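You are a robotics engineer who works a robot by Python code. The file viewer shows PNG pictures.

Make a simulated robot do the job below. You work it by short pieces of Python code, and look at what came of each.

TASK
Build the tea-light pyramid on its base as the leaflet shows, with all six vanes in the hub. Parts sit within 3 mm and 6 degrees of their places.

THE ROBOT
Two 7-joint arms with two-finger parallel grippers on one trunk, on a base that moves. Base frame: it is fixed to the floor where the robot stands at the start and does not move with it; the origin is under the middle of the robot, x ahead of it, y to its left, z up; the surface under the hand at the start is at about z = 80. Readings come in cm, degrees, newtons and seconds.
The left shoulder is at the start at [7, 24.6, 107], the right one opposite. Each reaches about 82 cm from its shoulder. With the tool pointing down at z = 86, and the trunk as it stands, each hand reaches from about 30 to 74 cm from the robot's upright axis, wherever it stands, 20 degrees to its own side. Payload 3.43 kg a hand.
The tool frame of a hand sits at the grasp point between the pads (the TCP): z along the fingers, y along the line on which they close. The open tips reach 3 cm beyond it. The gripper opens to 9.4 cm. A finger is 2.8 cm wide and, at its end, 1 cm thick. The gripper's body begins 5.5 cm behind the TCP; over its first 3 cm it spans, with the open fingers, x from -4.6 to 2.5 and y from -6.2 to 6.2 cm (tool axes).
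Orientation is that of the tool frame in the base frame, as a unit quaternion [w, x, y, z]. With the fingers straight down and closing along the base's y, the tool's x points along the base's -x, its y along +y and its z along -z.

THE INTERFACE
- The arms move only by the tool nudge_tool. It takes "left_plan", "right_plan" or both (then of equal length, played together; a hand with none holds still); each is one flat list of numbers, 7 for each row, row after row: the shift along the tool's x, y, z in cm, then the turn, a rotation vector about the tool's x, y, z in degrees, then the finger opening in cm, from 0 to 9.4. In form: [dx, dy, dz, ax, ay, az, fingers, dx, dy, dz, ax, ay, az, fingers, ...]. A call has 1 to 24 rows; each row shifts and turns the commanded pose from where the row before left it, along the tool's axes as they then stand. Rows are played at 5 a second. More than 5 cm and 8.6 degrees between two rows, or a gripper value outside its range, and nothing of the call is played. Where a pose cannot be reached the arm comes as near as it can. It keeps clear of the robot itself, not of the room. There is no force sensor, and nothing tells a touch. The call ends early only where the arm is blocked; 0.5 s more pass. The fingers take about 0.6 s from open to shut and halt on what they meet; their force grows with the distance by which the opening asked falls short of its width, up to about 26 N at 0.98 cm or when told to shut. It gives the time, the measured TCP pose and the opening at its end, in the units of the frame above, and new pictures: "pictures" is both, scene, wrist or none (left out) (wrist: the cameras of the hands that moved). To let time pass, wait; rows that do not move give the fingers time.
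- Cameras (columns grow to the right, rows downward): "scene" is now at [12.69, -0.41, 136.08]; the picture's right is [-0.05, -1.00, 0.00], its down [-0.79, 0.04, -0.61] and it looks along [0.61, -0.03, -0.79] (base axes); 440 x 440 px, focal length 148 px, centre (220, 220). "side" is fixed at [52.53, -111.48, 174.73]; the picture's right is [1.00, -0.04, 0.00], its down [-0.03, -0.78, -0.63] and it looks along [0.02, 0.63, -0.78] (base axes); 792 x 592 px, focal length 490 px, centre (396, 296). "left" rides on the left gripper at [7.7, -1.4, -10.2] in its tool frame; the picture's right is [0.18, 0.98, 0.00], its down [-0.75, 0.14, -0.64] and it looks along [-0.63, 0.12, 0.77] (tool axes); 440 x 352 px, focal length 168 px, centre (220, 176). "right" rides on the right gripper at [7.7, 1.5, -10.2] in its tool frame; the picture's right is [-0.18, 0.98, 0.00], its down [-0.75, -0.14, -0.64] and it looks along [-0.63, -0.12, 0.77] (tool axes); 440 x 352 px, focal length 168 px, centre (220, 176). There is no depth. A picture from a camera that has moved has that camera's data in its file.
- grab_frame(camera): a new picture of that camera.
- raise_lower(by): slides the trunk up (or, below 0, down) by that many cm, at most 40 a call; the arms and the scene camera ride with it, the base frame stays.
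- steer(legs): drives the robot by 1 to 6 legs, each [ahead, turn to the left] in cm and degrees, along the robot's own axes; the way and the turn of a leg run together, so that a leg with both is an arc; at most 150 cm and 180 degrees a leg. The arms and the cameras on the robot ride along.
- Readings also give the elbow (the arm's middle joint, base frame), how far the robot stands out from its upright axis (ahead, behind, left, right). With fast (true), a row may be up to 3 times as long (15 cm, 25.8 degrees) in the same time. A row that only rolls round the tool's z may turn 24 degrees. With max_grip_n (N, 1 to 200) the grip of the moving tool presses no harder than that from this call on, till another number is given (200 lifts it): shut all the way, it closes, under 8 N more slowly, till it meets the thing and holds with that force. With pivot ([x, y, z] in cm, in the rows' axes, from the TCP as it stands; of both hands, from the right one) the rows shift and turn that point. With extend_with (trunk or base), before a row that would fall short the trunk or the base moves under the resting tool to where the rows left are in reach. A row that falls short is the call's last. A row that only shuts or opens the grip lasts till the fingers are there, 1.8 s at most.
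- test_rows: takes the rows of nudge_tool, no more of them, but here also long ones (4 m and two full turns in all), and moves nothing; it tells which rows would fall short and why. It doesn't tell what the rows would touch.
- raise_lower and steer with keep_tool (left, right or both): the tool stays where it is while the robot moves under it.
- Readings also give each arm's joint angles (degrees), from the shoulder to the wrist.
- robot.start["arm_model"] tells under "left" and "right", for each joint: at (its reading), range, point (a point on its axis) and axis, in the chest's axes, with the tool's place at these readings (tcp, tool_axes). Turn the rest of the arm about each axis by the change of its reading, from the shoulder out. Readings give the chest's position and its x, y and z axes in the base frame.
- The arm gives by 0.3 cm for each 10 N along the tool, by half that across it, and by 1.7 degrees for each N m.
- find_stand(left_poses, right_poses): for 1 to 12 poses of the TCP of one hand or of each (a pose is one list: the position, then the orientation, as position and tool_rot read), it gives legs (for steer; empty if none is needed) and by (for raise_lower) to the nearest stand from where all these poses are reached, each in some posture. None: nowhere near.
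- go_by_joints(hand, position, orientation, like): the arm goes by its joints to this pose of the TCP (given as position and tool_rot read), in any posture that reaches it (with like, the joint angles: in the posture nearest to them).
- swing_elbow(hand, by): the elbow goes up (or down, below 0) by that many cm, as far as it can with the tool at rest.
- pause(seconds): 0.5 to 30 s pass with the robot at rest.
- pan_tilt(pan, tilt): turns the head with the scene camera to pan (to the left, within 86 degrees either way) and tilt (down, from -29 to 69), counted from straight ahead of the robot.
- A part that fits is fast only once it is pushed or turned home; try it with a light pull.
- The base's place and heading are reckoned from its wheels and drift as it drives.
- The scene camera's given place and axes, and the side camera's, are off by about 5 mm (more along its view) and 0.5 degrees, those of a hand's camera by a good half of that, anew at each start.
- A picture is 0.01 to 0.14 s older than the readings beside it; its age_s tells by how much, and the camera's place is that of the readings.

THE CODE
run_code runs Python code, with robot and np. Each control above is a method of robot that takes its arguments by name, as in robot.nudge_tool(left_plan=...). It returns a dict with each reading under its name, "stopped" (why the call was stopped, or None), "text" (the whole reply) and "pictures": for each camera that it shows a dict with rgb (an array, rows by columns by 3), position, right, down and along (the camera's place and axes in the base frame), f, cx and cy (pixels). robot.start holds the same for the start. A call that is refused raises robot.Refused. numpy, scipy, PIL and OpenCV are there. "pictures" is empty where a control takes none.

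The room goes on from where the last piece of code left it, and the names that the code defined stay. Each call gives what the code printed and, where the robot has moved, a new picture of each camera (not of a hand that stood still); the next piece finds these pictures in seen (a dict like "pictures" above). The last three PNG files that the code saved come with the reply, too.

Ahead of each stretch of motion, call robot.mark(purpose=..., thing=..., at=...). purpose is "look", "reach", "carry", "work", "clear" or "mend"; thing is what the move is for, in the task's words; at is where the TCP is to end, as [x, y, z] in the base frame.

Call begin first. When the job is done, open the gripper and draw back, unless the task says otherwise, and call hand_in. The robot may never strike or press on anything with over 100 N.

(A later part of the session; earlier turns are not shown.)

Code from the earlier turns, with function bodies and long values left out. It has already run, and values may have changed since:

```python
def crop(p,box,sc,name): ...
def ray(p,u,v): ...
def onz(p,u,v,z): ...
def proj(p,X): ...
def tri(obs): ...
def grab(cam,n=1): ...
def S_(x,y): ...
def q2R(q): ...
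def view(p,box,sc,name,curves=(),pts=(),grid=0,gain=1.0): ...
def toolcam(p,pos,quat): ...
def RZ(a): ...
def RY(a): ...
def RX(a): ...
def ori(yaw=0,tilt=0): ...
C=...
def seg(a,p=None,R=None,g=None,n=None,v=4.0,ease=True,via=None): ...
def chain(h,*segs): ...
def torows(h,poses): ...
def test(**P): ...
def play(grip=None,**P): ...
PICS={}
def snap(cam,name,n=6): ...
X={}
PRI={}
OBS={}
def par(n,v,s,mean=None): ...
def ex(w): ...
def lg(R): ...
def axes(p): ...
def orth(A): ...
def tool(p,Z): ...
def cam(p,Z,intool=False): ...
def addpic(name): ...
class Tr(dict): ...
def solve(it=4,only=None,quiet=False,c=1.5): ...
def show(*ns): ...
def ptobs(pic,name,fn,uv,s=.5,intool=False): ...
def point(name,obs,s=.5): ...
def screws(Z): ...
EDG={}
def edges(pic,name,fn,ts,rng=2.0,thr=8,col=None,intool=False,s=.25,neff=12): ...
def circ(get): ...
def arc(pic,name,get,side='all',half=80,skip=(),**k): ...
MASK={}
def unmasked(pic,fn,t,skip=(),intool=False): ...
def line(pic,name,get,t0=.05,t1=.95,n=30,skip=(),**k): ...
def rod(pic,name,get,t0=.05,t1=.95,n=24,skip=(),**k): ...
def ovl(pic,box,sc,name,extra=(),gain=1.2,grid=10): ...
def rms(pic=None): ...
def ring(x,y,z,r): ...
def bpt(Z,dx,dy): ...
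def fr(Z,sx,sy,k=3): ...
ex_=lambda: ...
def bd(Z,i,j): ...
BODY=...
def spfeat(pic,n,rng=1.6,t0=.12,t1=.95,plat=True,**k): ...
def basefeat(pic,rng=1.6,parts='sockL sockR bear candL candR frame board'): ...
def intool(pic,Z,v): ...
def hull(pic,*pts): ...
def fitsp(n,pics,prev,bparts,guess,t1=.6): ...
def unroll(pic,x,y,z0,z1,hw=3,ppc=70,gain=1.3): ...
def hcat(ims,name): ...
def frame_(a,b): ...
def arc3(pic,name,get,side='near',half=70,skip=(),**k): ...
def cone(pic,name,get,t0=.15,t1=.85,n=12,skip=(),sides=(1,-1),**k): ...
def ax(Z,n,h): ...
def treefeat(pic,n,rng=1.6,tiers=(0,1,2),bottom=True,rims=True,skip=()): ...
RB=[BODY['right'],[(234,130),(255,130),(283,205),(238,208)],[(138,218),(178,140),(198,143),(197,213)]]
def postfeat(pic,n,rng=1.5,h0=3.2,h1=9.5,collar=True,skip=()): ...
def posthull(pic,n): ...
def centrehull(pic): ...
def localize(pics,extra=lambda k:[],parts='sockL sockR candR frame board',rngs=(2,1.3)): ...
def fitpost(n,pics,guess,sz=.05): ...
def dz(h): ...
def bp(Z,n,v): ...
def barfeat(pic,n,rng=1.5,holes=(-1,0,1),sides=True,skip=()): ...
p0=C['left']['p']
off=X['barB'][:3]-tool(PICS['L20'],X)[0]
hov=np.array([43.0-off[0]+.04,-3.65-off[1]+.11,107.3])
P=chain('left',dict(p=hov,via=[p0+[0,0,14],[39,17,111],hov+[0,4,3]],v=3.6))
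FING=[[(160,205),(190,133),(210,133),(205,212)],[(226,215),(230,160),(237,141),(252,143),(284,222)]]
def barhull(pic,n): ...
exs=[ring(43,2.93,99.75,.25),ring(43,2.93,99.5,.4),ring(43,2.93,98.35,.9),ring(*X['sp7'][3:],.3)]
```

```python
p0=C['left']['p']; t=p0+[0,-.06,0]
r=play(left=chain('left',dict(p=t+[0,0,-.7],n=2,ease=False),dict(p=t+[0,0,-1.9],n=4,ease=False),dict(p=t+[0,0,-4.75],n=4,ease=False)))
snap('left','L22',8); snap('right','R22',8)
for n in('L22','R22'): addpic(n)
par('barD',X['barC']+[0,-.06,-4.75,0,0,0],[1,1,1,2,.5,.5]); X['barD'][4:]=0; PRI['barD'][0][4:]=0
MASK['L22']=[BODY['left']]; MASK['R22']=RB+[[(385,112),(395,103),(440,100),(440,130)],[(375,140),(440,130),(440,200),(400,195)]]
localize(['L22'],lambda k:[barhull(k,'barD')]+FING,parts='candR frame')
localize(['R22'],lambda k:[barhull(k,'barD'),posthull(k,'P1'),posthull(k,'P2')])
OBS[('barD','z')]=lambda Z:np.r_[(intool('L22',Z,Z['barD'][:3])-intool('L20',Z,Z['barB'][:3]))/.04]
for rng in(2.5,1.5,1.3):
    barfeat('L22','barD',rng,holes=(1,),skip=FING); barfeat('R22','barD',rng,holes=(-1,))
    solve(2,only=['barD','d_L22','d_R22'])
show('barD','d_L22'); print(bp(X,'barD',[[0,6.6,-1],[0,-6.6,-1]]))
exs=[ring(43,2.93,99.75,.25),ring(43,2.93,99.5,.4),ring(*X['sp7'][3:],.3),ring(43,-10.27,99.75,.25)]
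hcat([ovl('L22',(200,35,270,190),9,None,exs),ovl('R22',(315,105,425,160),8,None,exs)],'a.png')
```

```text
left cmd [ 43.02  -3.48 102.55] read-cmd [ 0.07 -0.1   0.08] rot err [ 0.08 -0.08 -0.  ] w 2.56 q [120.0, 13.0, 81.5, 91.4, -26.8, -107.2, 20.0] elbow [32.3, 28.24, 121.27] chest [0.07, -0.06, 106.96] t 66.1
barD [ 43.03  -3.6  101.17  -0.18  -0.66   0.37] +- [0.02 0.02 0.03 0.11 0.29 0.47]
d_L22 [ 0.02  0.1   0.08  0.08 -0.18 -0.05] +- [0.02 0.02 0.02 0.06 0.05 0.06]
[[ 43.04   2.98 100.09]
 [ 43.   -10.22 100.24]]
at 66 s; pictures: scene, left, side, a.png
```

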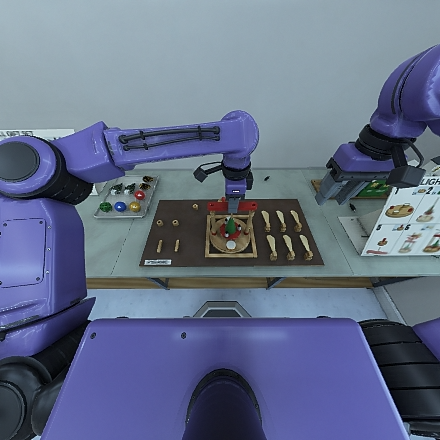

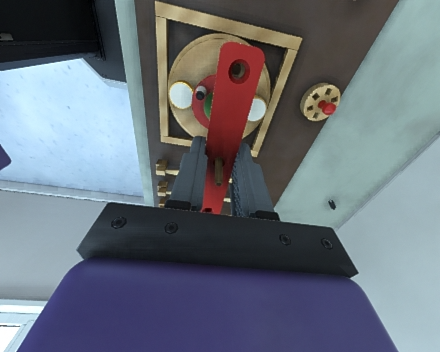

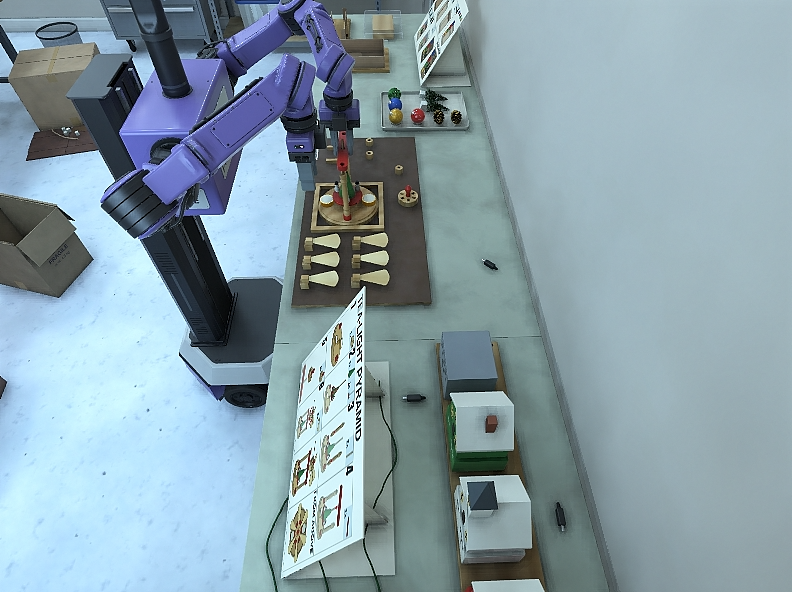

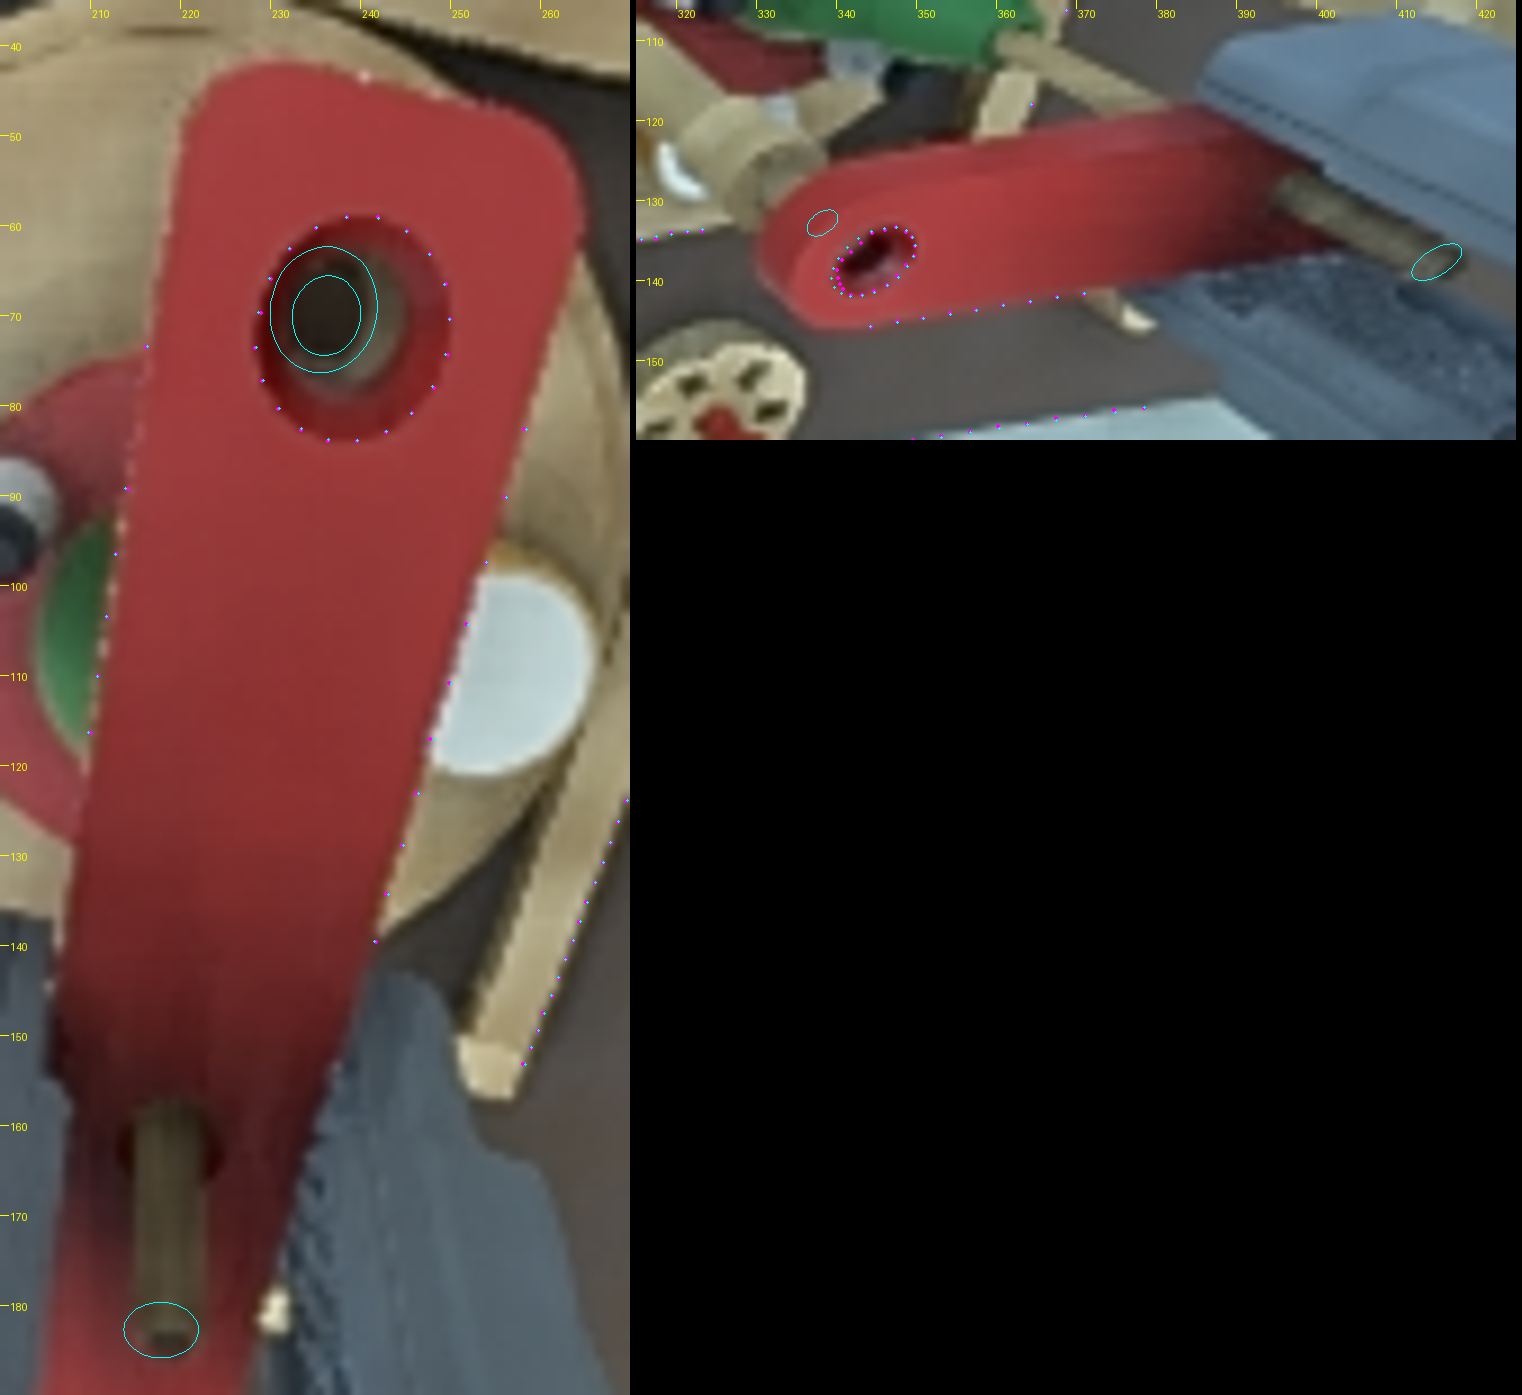

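```python
p0=C['left']['p']; t=p0+[-.02,-.04,0]
r=play(left=chain('left',dict(p=t+[0,0,-1.0],n=4,ease=False)))
d=dz('left'); print(d)
if d[2]<.25:
    robot.mark(purpose="work",thing="crossbar",at=list(t+[0,0,-1.82]))
    r=play(left=chain('left',dict(p=t+[0,0,-2.15],n=4,ease=False))); print(dz('left'))
snap('left','L23',8); snap('right','R23',8)
for n in('L23','R23'): addpic(n)
PRI['d_L23'][1][:]=[.2,.2,.5,.4,.4,.3]; X['d_L23'][:]=X['d_L22']+[0,0,.3,0,0,0]
par('barE',[43,-3.65,99.35,0,0,0],[1,1,1,2,1,1])
MASK['L23']=[BODY['left']]; MASK['R23']=RB+[[(372,105),(385,96),(440,95),(440,130)],[(365,132),(440,122),(440,200),(390,195)]]
localize(['L23'],lambda k:[barhull(k,'barE')]+FING,parts='candR frame')
localize(['R23'],lambda k:[barhull(k,'barE'),posthull(k,'P1'),posthull(k,'P2')])
for rng in(2.5,1.5,1.3):
    barfeat('L23','barE',rng,holes=(1,),skip=FING); barfeat('R23','barE',rng,holes=(-1,))
    solve(2,only=['barE','d_L23','d_R23'])
show('barE','d_L23')
hcat([ovl('L23',(200,35,270,210),8,None),ovl('R23',(305,95,425,160),8,None)],'a.png')
```

```text
left cmd [ 43.    -3.52 101.55] read-cmd [-0.09  0.01  0.09] rot err [ 0.08 -0.08 -0.  ] w 2.56 q [119.3, 13.0, 81.0, 92.3, -28.3, -105.8, 19.8] elbow [32.53, 28.3, 120.61] chest [0.07, -0.05, 106.96] t 67.5
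[-0.12  0.    0.04]
left cmd [ 43.    -3.52 100.4 ] read-cmd [-0.21 -0.11  0.48] rot err [ 0.08 -0.24 -0.  ] w 2.56 q [118.7, 12.9, 80.4, 92.7, -29.6, -104.5, 19.4] elbow [32.73, 28.43, 120.49] chest [-0.09, 0.01, 107.14] t 68.7
[-0.2  -0.08  0.47]
barE [42.95 -3.72 99.39 -0.2  -1.06  0.07] +- [0.03 0.03 0.04 0.14 0.36 0.84]
d_L23 [-0.06  0.04  0.5   0.07 -0.52 -0.09] +- [0.03 0.03 0.02 0.09 0.08 0.07]
at 69 s; pictures: scene, left, side, a.png
```

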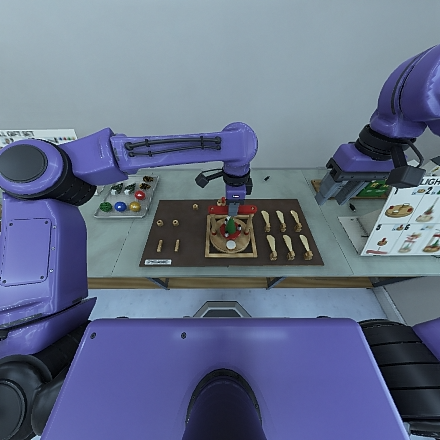

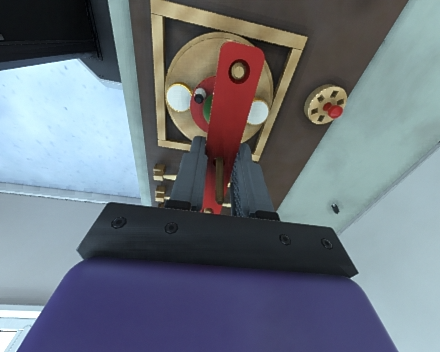

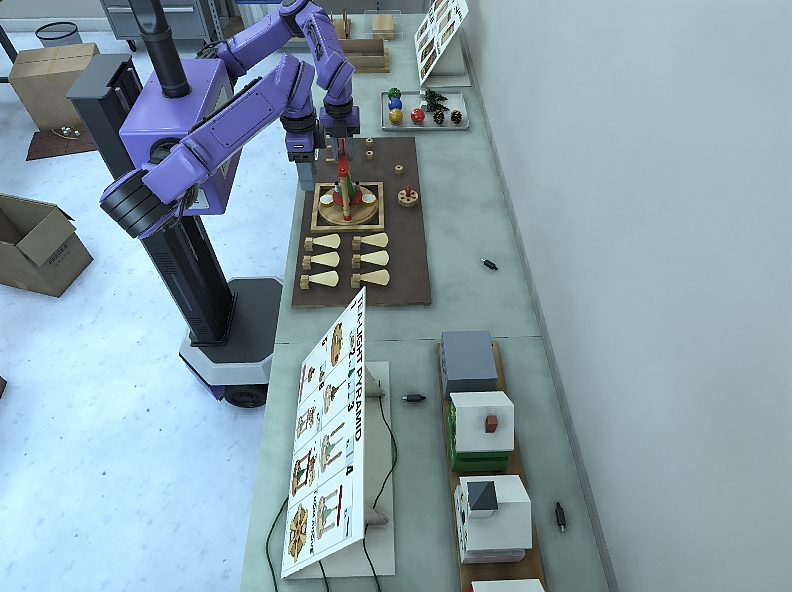

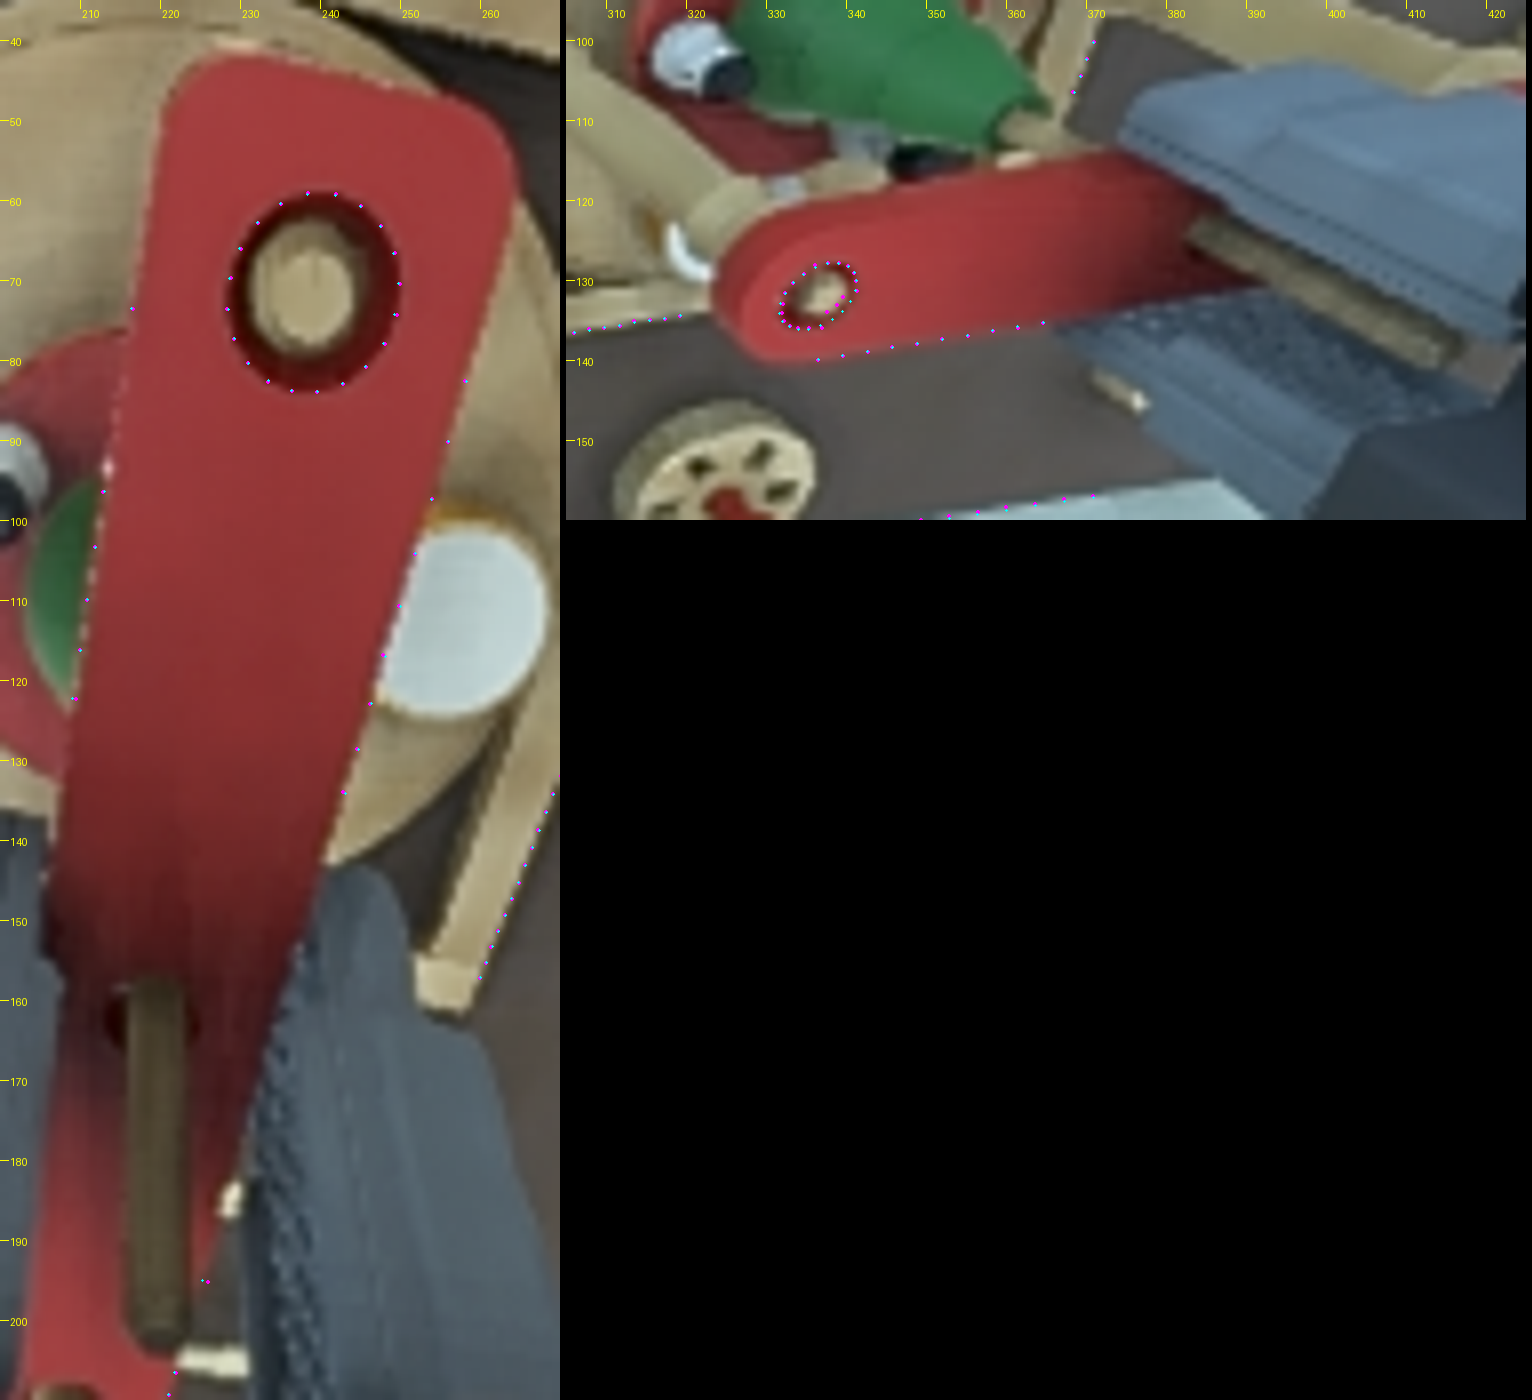

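```python
par('hubA',[60.2,-1.05,83.2,0,0,0],[1,1,1,5,.01,.01]); par('hubd',[2.95,1.85,.42,.3,1.9],.3)  # r, slot distance, slot half length, half width, thickness
def hubfeat(pic,n,rng=1.5,slots=range(6),rim='far',half=85,skip=(),bottom=False):
    def cc(dz):
        def fn(Z,t,cp):
            r=Z['hubd'][0]; return bp(Z,n,np.stack([r*np.cos(t),r*np.sin(t),0*t-dz*Z['hubd'][4]],1))
        return fn
    c=cam(PICS[pic],X); v=X[n][:3]-c['position']; a0=np.arctan2(v[1],v[0])-np.radians(X[n][3])
    if rim:
        t=a0+np.radians(np.linspace(-half,half,int(half/2))); edges(pic,n+'rim',cc(0),unmasked(pic,cc(0),t,skip),rng=rng,thr=10,s=.3)
    if bottom:
        t=a0+np.pi+np.radians(np.linspace(-75,75,36)); edges(pic,n+'bot',cc(1),unmasked(pic,cc(1),t,skip),rng=rng,thr=6,s=.4)
    for i in slots:
        def fn(Z,t,cp,i=i):
            d=Z['hubd']; k=np.floor(t).astype(int)%4; f=t-np.floor(t); cs=np.array([[1,1],[-1,1],[-1,-1],[1,-1],[1,1]])
            q=(cs[k]*(1-f[:,None])+cs[k+1]*f[:,None])*[d[2],d[3]]+[d[1],0]
            return bp(Z,n,np.c_[q,0*t]@RZ(30+60*i).T)
        t=(np.arange(4)[:,None]+np.array([.3,.5,.7])).ravel(); edges(pic,n+'s%d'%i,fn,unmasked(pic,fn,t,skip),rng=min(rng,1.3),thr=10,s=.35)
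def knobhull(pic,n): return hull(pic,ring(*bp(X,n,[0,0,0]),.65),ring(*bp(X,n,[0,0,2.3]),.9),ring(*bp(X,n,[0,0,2.9]),.9),[bp(X,n,[0,0,3.7])])
for rng in(2.5,1.5,1.3):
    for k in('L1','L2','L6','L12','L21','L22','L23','R20'):
        hubfeat(k,'hubA',rng,slots=range(6) if k in('L1','L2','L21','L22','L23') else (),skip=[knobhull(k,'hubA')],bottom=True)
    solve(2,only=['hubA','hubd'])
show('hubA','hubd')
hcat([ovl('L2',(102,72,156,126),13,None),ovl('L23',(298,78,354,132),13,None)],'a.png')
```

```text
hubA [60.18 -1.08 83.25  1.55  0.    0.  ] +- [0.01 0.01 0.02 0.16 0.01 0.01]
hubd [2.87 1.92 0.48 0.4  1.72] +- [0.01 0.01 0.01 0.01 0.02]
at 69 s; pictures: a.png
```

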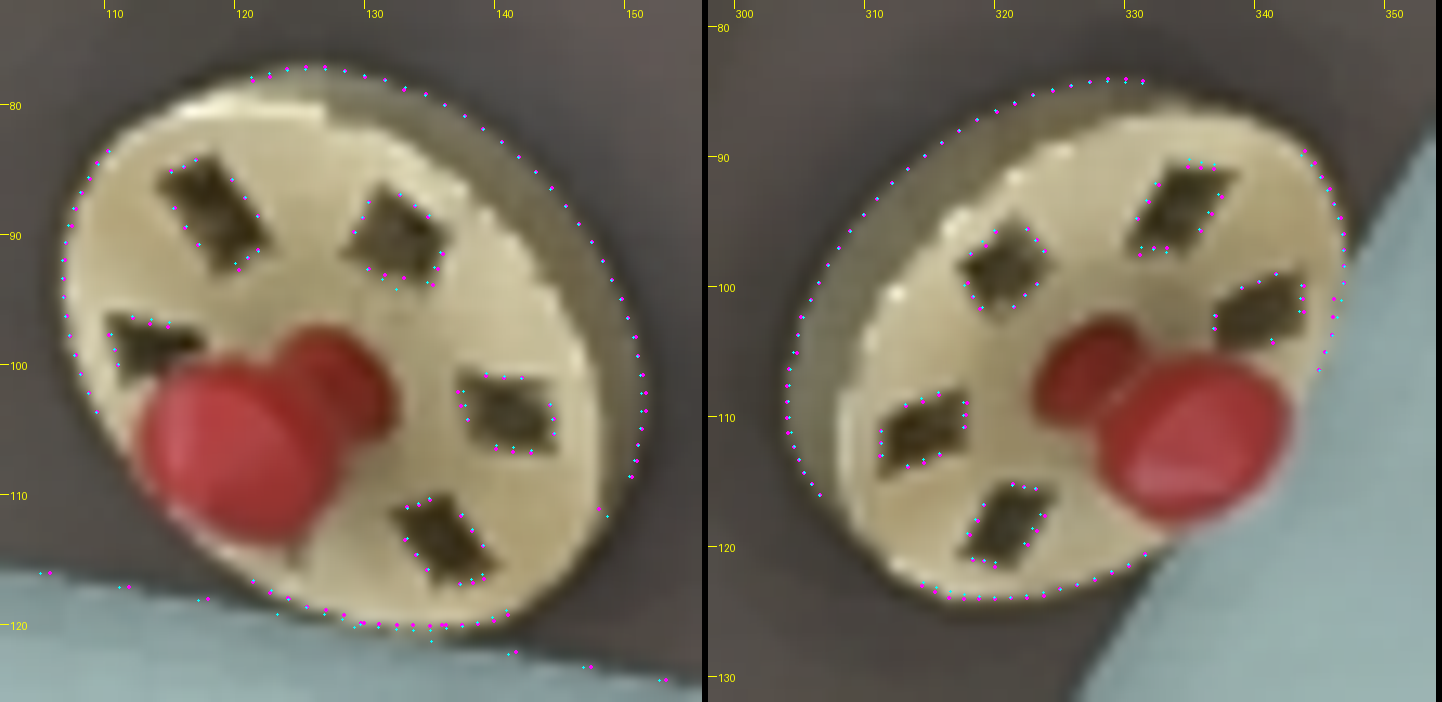

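```python
p0=C['left']['p']
a=chain('left',dict(p=p0+[0,0,.42],n=1,ease=False),dict(g=4.6,n=1,ease=False))
p1=a[-1]['p']; tg=np.array([60.18+.03,-1.08+.05,84.85]); pre=tg+[0,0,5]
b=seg(a[-1],p=p1+[0,0,6.2],n=3,ease=False)
P=b+seg(b[-1],p=pre,g=8.0,via=[p1+[0,0,11],[58,-1,112],pre+[0,0,9]],v=3.8)
P+=seg(P[-1],p=tg,n=4)
print(np.array([[*q['p'],q['g']] for q in P]))
test(left=a+P)
```

```text
[[ 43.    -3.52 102.89   4.6 ]
 [ 43.    -3.52 104.95   4.6 ]
 [ 43.    -3.52 107.02   4.6 ]
 [ 43.17  -3.5  107.82   4.69]
 [ 45.03  -3.19 109.31   4.95]
 [ 48.54  -2.63 109.54   5.33]
 [ 51.91  -2.11 108.39   5.72]
 [ 54.8   -1.68 106.25   6.11]
 [ 57.03  -1.38 103.43   6.49]
 [ 58.6   -1.18 100.18   6.88]
 [ 59.59  -1.08  96.69   7.27]
 [ 60.08  -1.04  93.14   7.65]
 [ 60.2   -1.03  90.67   7.91]
 [ 60.21  -1.03  89.85   8.  ]
 [ 60.21  -1.03  88.91   8.  ]
 [ 60.21  -1.03  87.35   8.  ]
 [ 60.21  -1.03  85.79   8.  ]
 [ 60.21  -1.03  84.85   8.  ]]
every row is in reach
at 69 s; pictures: scene, side
```

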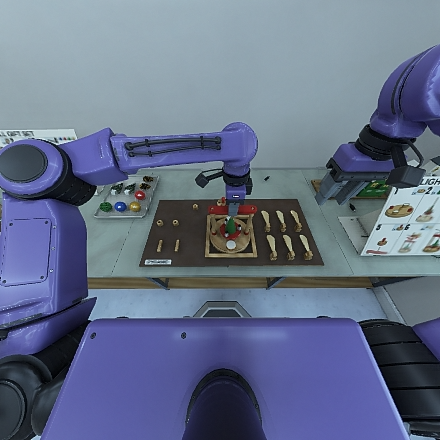

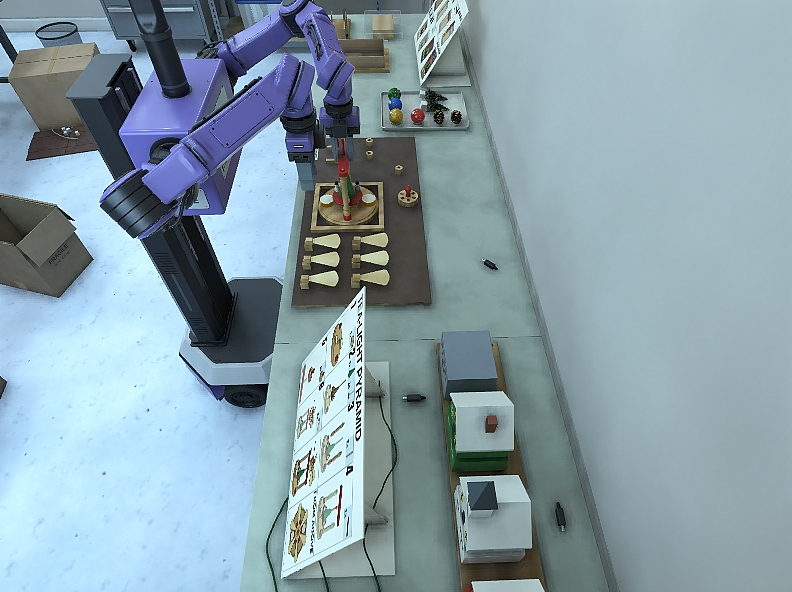

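```python
robot.mark(purpose="clear",thing="crossbar",at=list(b[-1]['p']))
r=play(left=a)
robot.mark(purpose="reach",thing="hub",at=list(tg))
r=play(left=P+seg(P[-1],g=0,n=1,ease=False),grip=15)
snap('left','L24',8); snap('right','R24',8); snap('side','S24',8)
for n in('L24','R24','S24'): addpic(n)
view(PICS['L24'],(160,110,290,215),10,'a.png',grid=10,gain=1.3); view(PICS['R24'],(280,60,440,190),8,'b.png',grid=10,gain=1.3)
```

```text
left cmd [ 43.    -3.52 100.82] read-cmd [-0.04 -0.03 -0.06] rot err [ 0.16  0.32 -0.  ] w 4.54 q [118.7, 12.8, 80.3, 92.4, -28.9, -104.8, 19.2] elbow [32.79, 27.91, 120.55] chest [-0.0, -0.03, 106.99] t 69.3
left cmd [60.21 -1.03 84.85] read-cmd [-0.01  0.03  0.13] rot err [ 0.08  0.24 -0.  ] w 5.67 q [94.8, -0.4, 73.8, 49.4, -46.0, -97.4, -12.5] elbow [35.8, 21.73, 108.42] chest [0.03, 0.05, 106.94] t 74.9
at 75 s; pictures: scene, left, side, a.png, b.png
```

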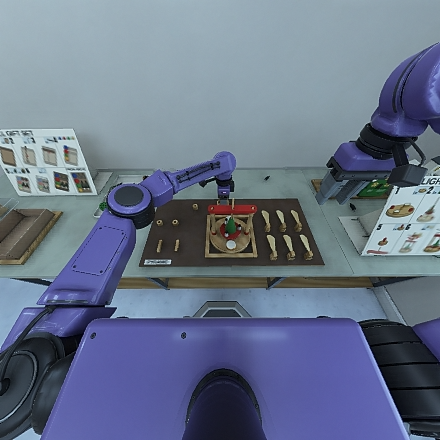

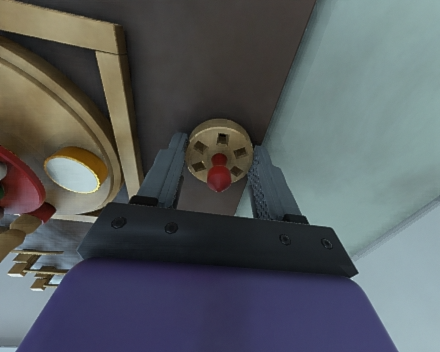

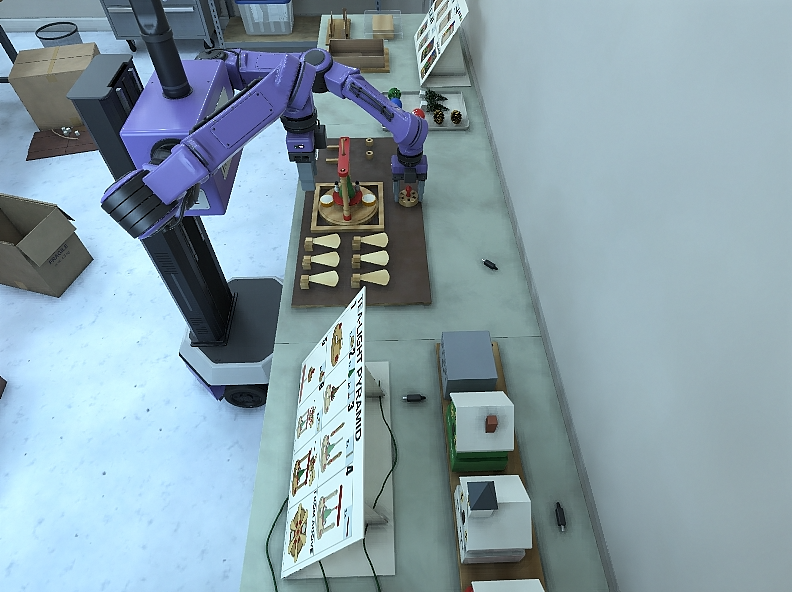

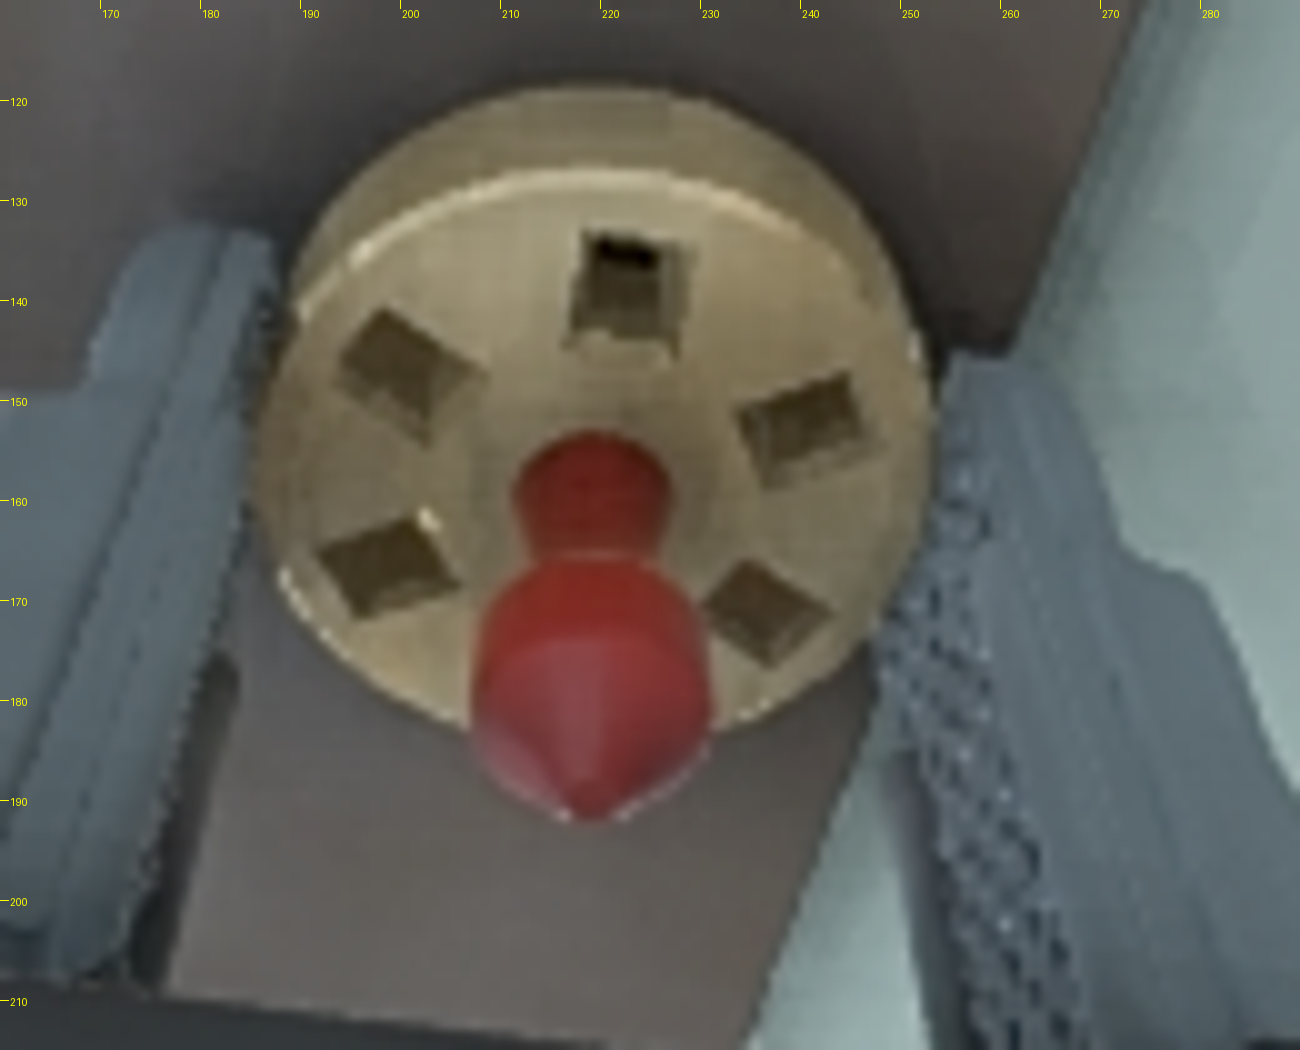

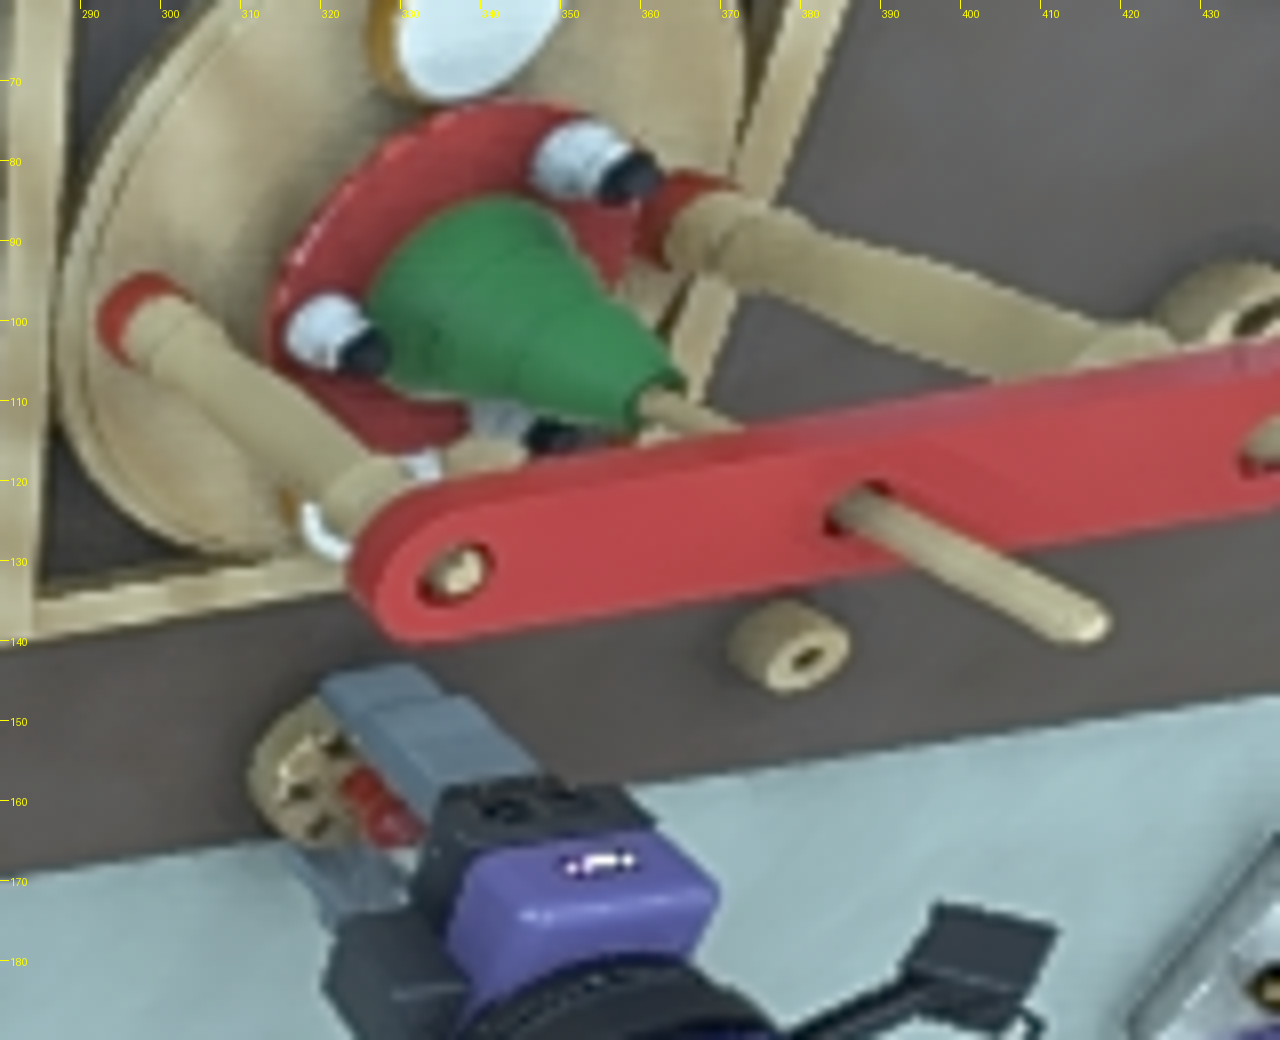

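```python
HF=[[(128,205),(176,130),(190,131),(178,212)],[(244,215),(246,175),(254,143),(264,143),(310,222)]]
MASK['L24']=[BODY['left']]+HF
par('hubB',X['hubA'],[.3,.3,.02,3,.01,.01])
for rng in(2.5,1.5,1.3):
    basefeat('L24',rng,'frame candL'); line('L24','bd0',lambda Z:(bd(Z,1,1),bd(Z,1,0)),t0=.3,t1=.6,n=60,rng=rng,thr=18,s=.35)
    hubfeat('L24','hubB',rng,slots=(0,1,2,3,5),skip=[knobhull('L24','hubB')],bottom=True)
    solve(2,only=['hubB','d_L24'])
show('hubB','d_L24'); print(intool('L24',X,X['hubB'][:3]))
p0=C['left']['p']; off=X['hubB'][:3]-tool(PICS['L24'],X)[0]
hov=np.array([42.99-off[0]+.03,-3.65-off[1],108.4])
robot.mark(purpose="carry",thing="hub",at=[hov[0],hov[1],106])
P=chain('left',dict(p=hov,R=ori(-91.5),via=[p0+[0,0,14],[57,-1.5,112],hov+[3,0,3.5]],v=3.6))
print(np.array([q['p'] for q in P]))
ovl('L24',(160,110,290,215),10,'a.png')
```

```text
hubB [60.3  -1.01 83.25  1.59  0.    0.  ] +- [0.01 0.02 0.02 0.23 0.01 0.01]
d_L24 [ 0.11  0.11  0.04  0.03 -0.01 -0.16] +- [0.01 0.01 0.01 0.06 0.06 0.05]
[-0.02  0.01  1.62]
[[ 60.21  -1.03  85.52]
 [ 60.16  -1.04  87.52]
 [ 59.97  -1.07  90.75]
 [ 59.55  -1.14  94.2 ]
 [ 58.86  -1.25  97.6 ]
 [ 57.83  -1.43 100.91]
 [ 56.36  -1.68 104.04]
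 [ 54.32  -2.03 106.83]
 [ 51.65  -2.48 108.97]
 [ 48.41  -3.   110.06]
 [ 45.24  -3.45 109.79]
 [ 43.49  -3.62 108.86]
 [ 43.01  -3.63 108.4 ]]
at 75 s; pictures: a.png
```

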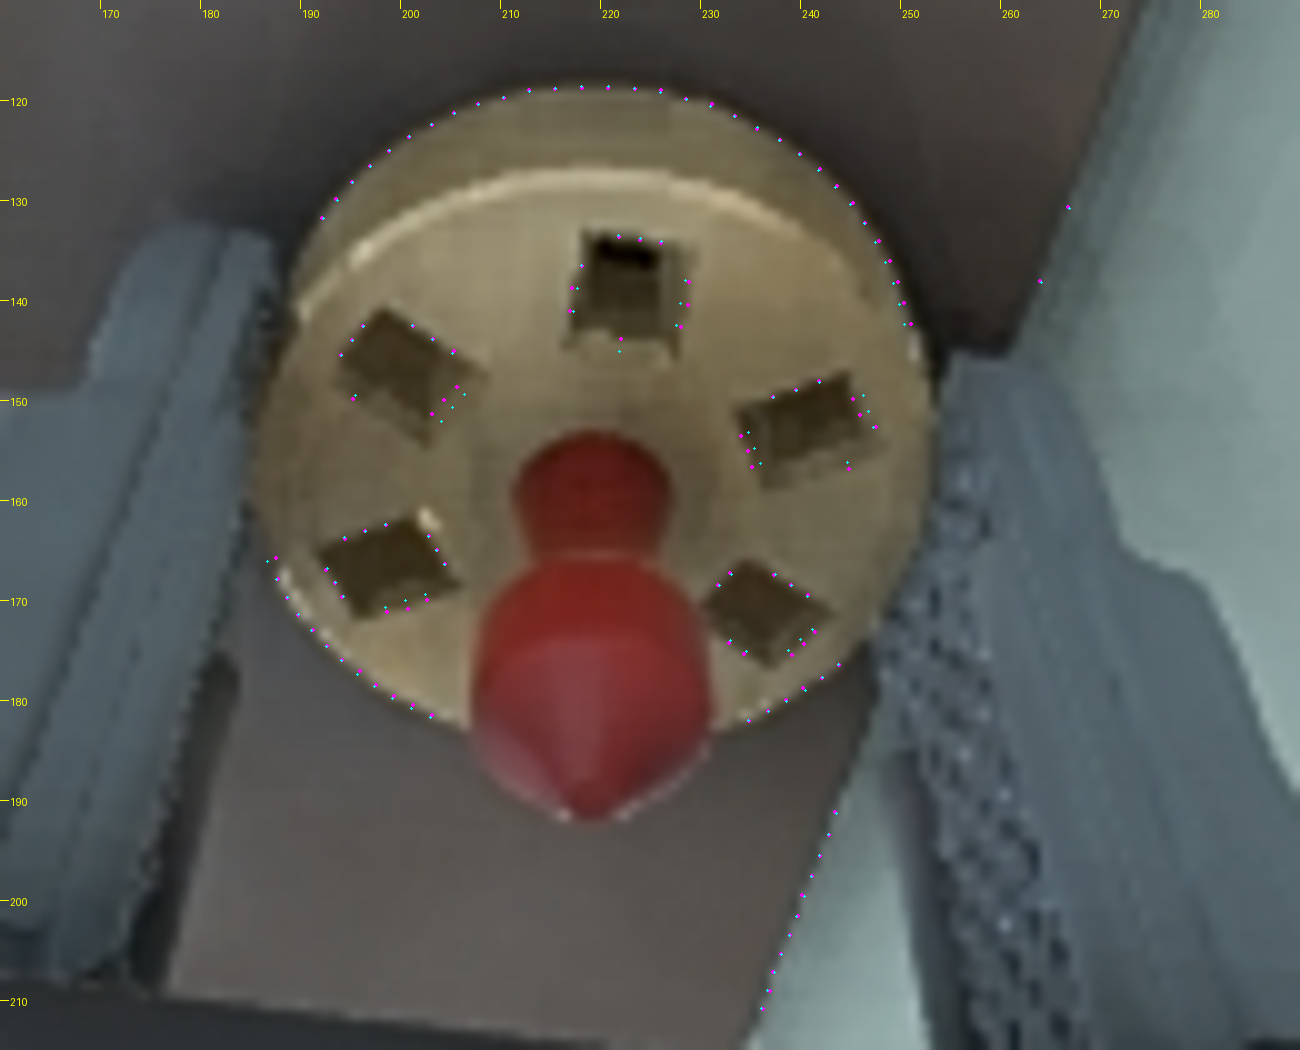

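```python
r=play(left=P)
snap('left','L25',8); snap('right','R25',8); snap('side','S25',8)
for n in('L25','R25','S25'): addpic(n)
MASK['L25']=MASK['L24']; MASK['R25']=RB+[[(388,118),(440,112),(440,220),(385,180)]]; MASK['S25']=[]
tp,R=tool(PICS['L25'],X)
par('hubC',[*(tp+R@[-.02,.01,1.62]),0,0,0],[1,1,1,3,.3,.3]); par('barF',[43,-3.66,99.4,0,0,0],[.3,.3,.3,2,.5,.5])
OBS[('hubC','z')]=lambda Z:np.r_[(intool('L25',Z,Z['hubC'][:3])-intool('L24',Z,Z['hubB'][:3]))/.02]
def hubhull(pic,n): return hull(pic,ring(*X[n][:3],3),ring(*(X[n][:3]-[0,0,1.9]),3))
localize(['L25'],lambda k:[barhull(k,'barF'),hubhull(k,'hubC')],parts='candR frame')
localize(['R25'],lambda k:[barhull(k,'barF'),posthull(k,'P1'),posthull(k,'P2')])
MASK['R24']=RB+[[(318,140),(440,140),(440,220),(318,220)]]; localize(['R24'],lambda k:[barhull(k,'barF'),posthull(k,'P1'),posthull(k,'P2')]); MASK['R24']=RB; MASK['R25']=RB
par('sp8',X['sp7'],[.02,.02,.02,.1,.1,.02])
for rng in(2.5,1.5,1.3):
    hubfeat('L25','hubC',rng,slots=(0,1,2,3,5),skip=[knobhull('L25','hubC')],bottom=True)
    barfeat('L25','barF',rng,holes=(1,),skip=[hubhull('L25','hubC')]); barfeat('R24','barF',rng,holes=(-1,),skip=[[(385,118),(420,130),(420,142),(385,130)]])
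    for k in('R24','S24'): rod(k,'sp8rod',lambda Z:(Z['sp8'][:3],Z['sp8'][3:],Z['spr'][0]),.8,.97,n=16,rng=rng,thr=8,s=.3)
    solve(2,only=['hubC','barF','sp8','d_L25'])
show('hubC','barF','sp8','d_L25')
exs=[ring(*X['hubC'][:3],2.87),ring(*(X['hubC'][:3]-[0,0,1.75]),2.87),np.array([[43,-3.65,99.4],[43,-3.65,110]])]
hcat([ovl('L25',(175,40,275,200),7,None),ovl('R25',(370,105,440,185),7,None,exs),ovl('S25',(322,112,360,160),9,None,exs)],'a.png')
```

```text
left cmd [ 43.01  -3.63 108.4 ] read-cmd [0.04 0.03 0.14] rot err [-0.    0.   -0.04] w 5.67 q [125.4, 11.1, 83.4, 84.7, -17.1, -115.4, 19.6] elbow [30.97, 27.24, 123.36] chest [-0.0, -0.04, 106.99] t 78.0
hubC [ 43.03  -3.63 106.85   0.28   0.04  -0.18] +- [0.02 0.03 0.03 0.25 0.23 0.23]
barF [42.99 -3.7  99.45 -0.22 -0.57  0.04] +- [0.02 0.02 0.03 0.15 0.27 0.48]
sp8 [ 43.01  -3.67  85.92  42.95  -3.68 103.67] +- [0.02 0.02 0.02 0.02 0.03 0.02]
d_L25 [ 0.03  0.09  0.08  0.06 -0.07 -0.06] +- [0.03 0.03 0.03 0.06 0.05 0.06]
at 78 s; pictures: scene, left, side, a.png
```

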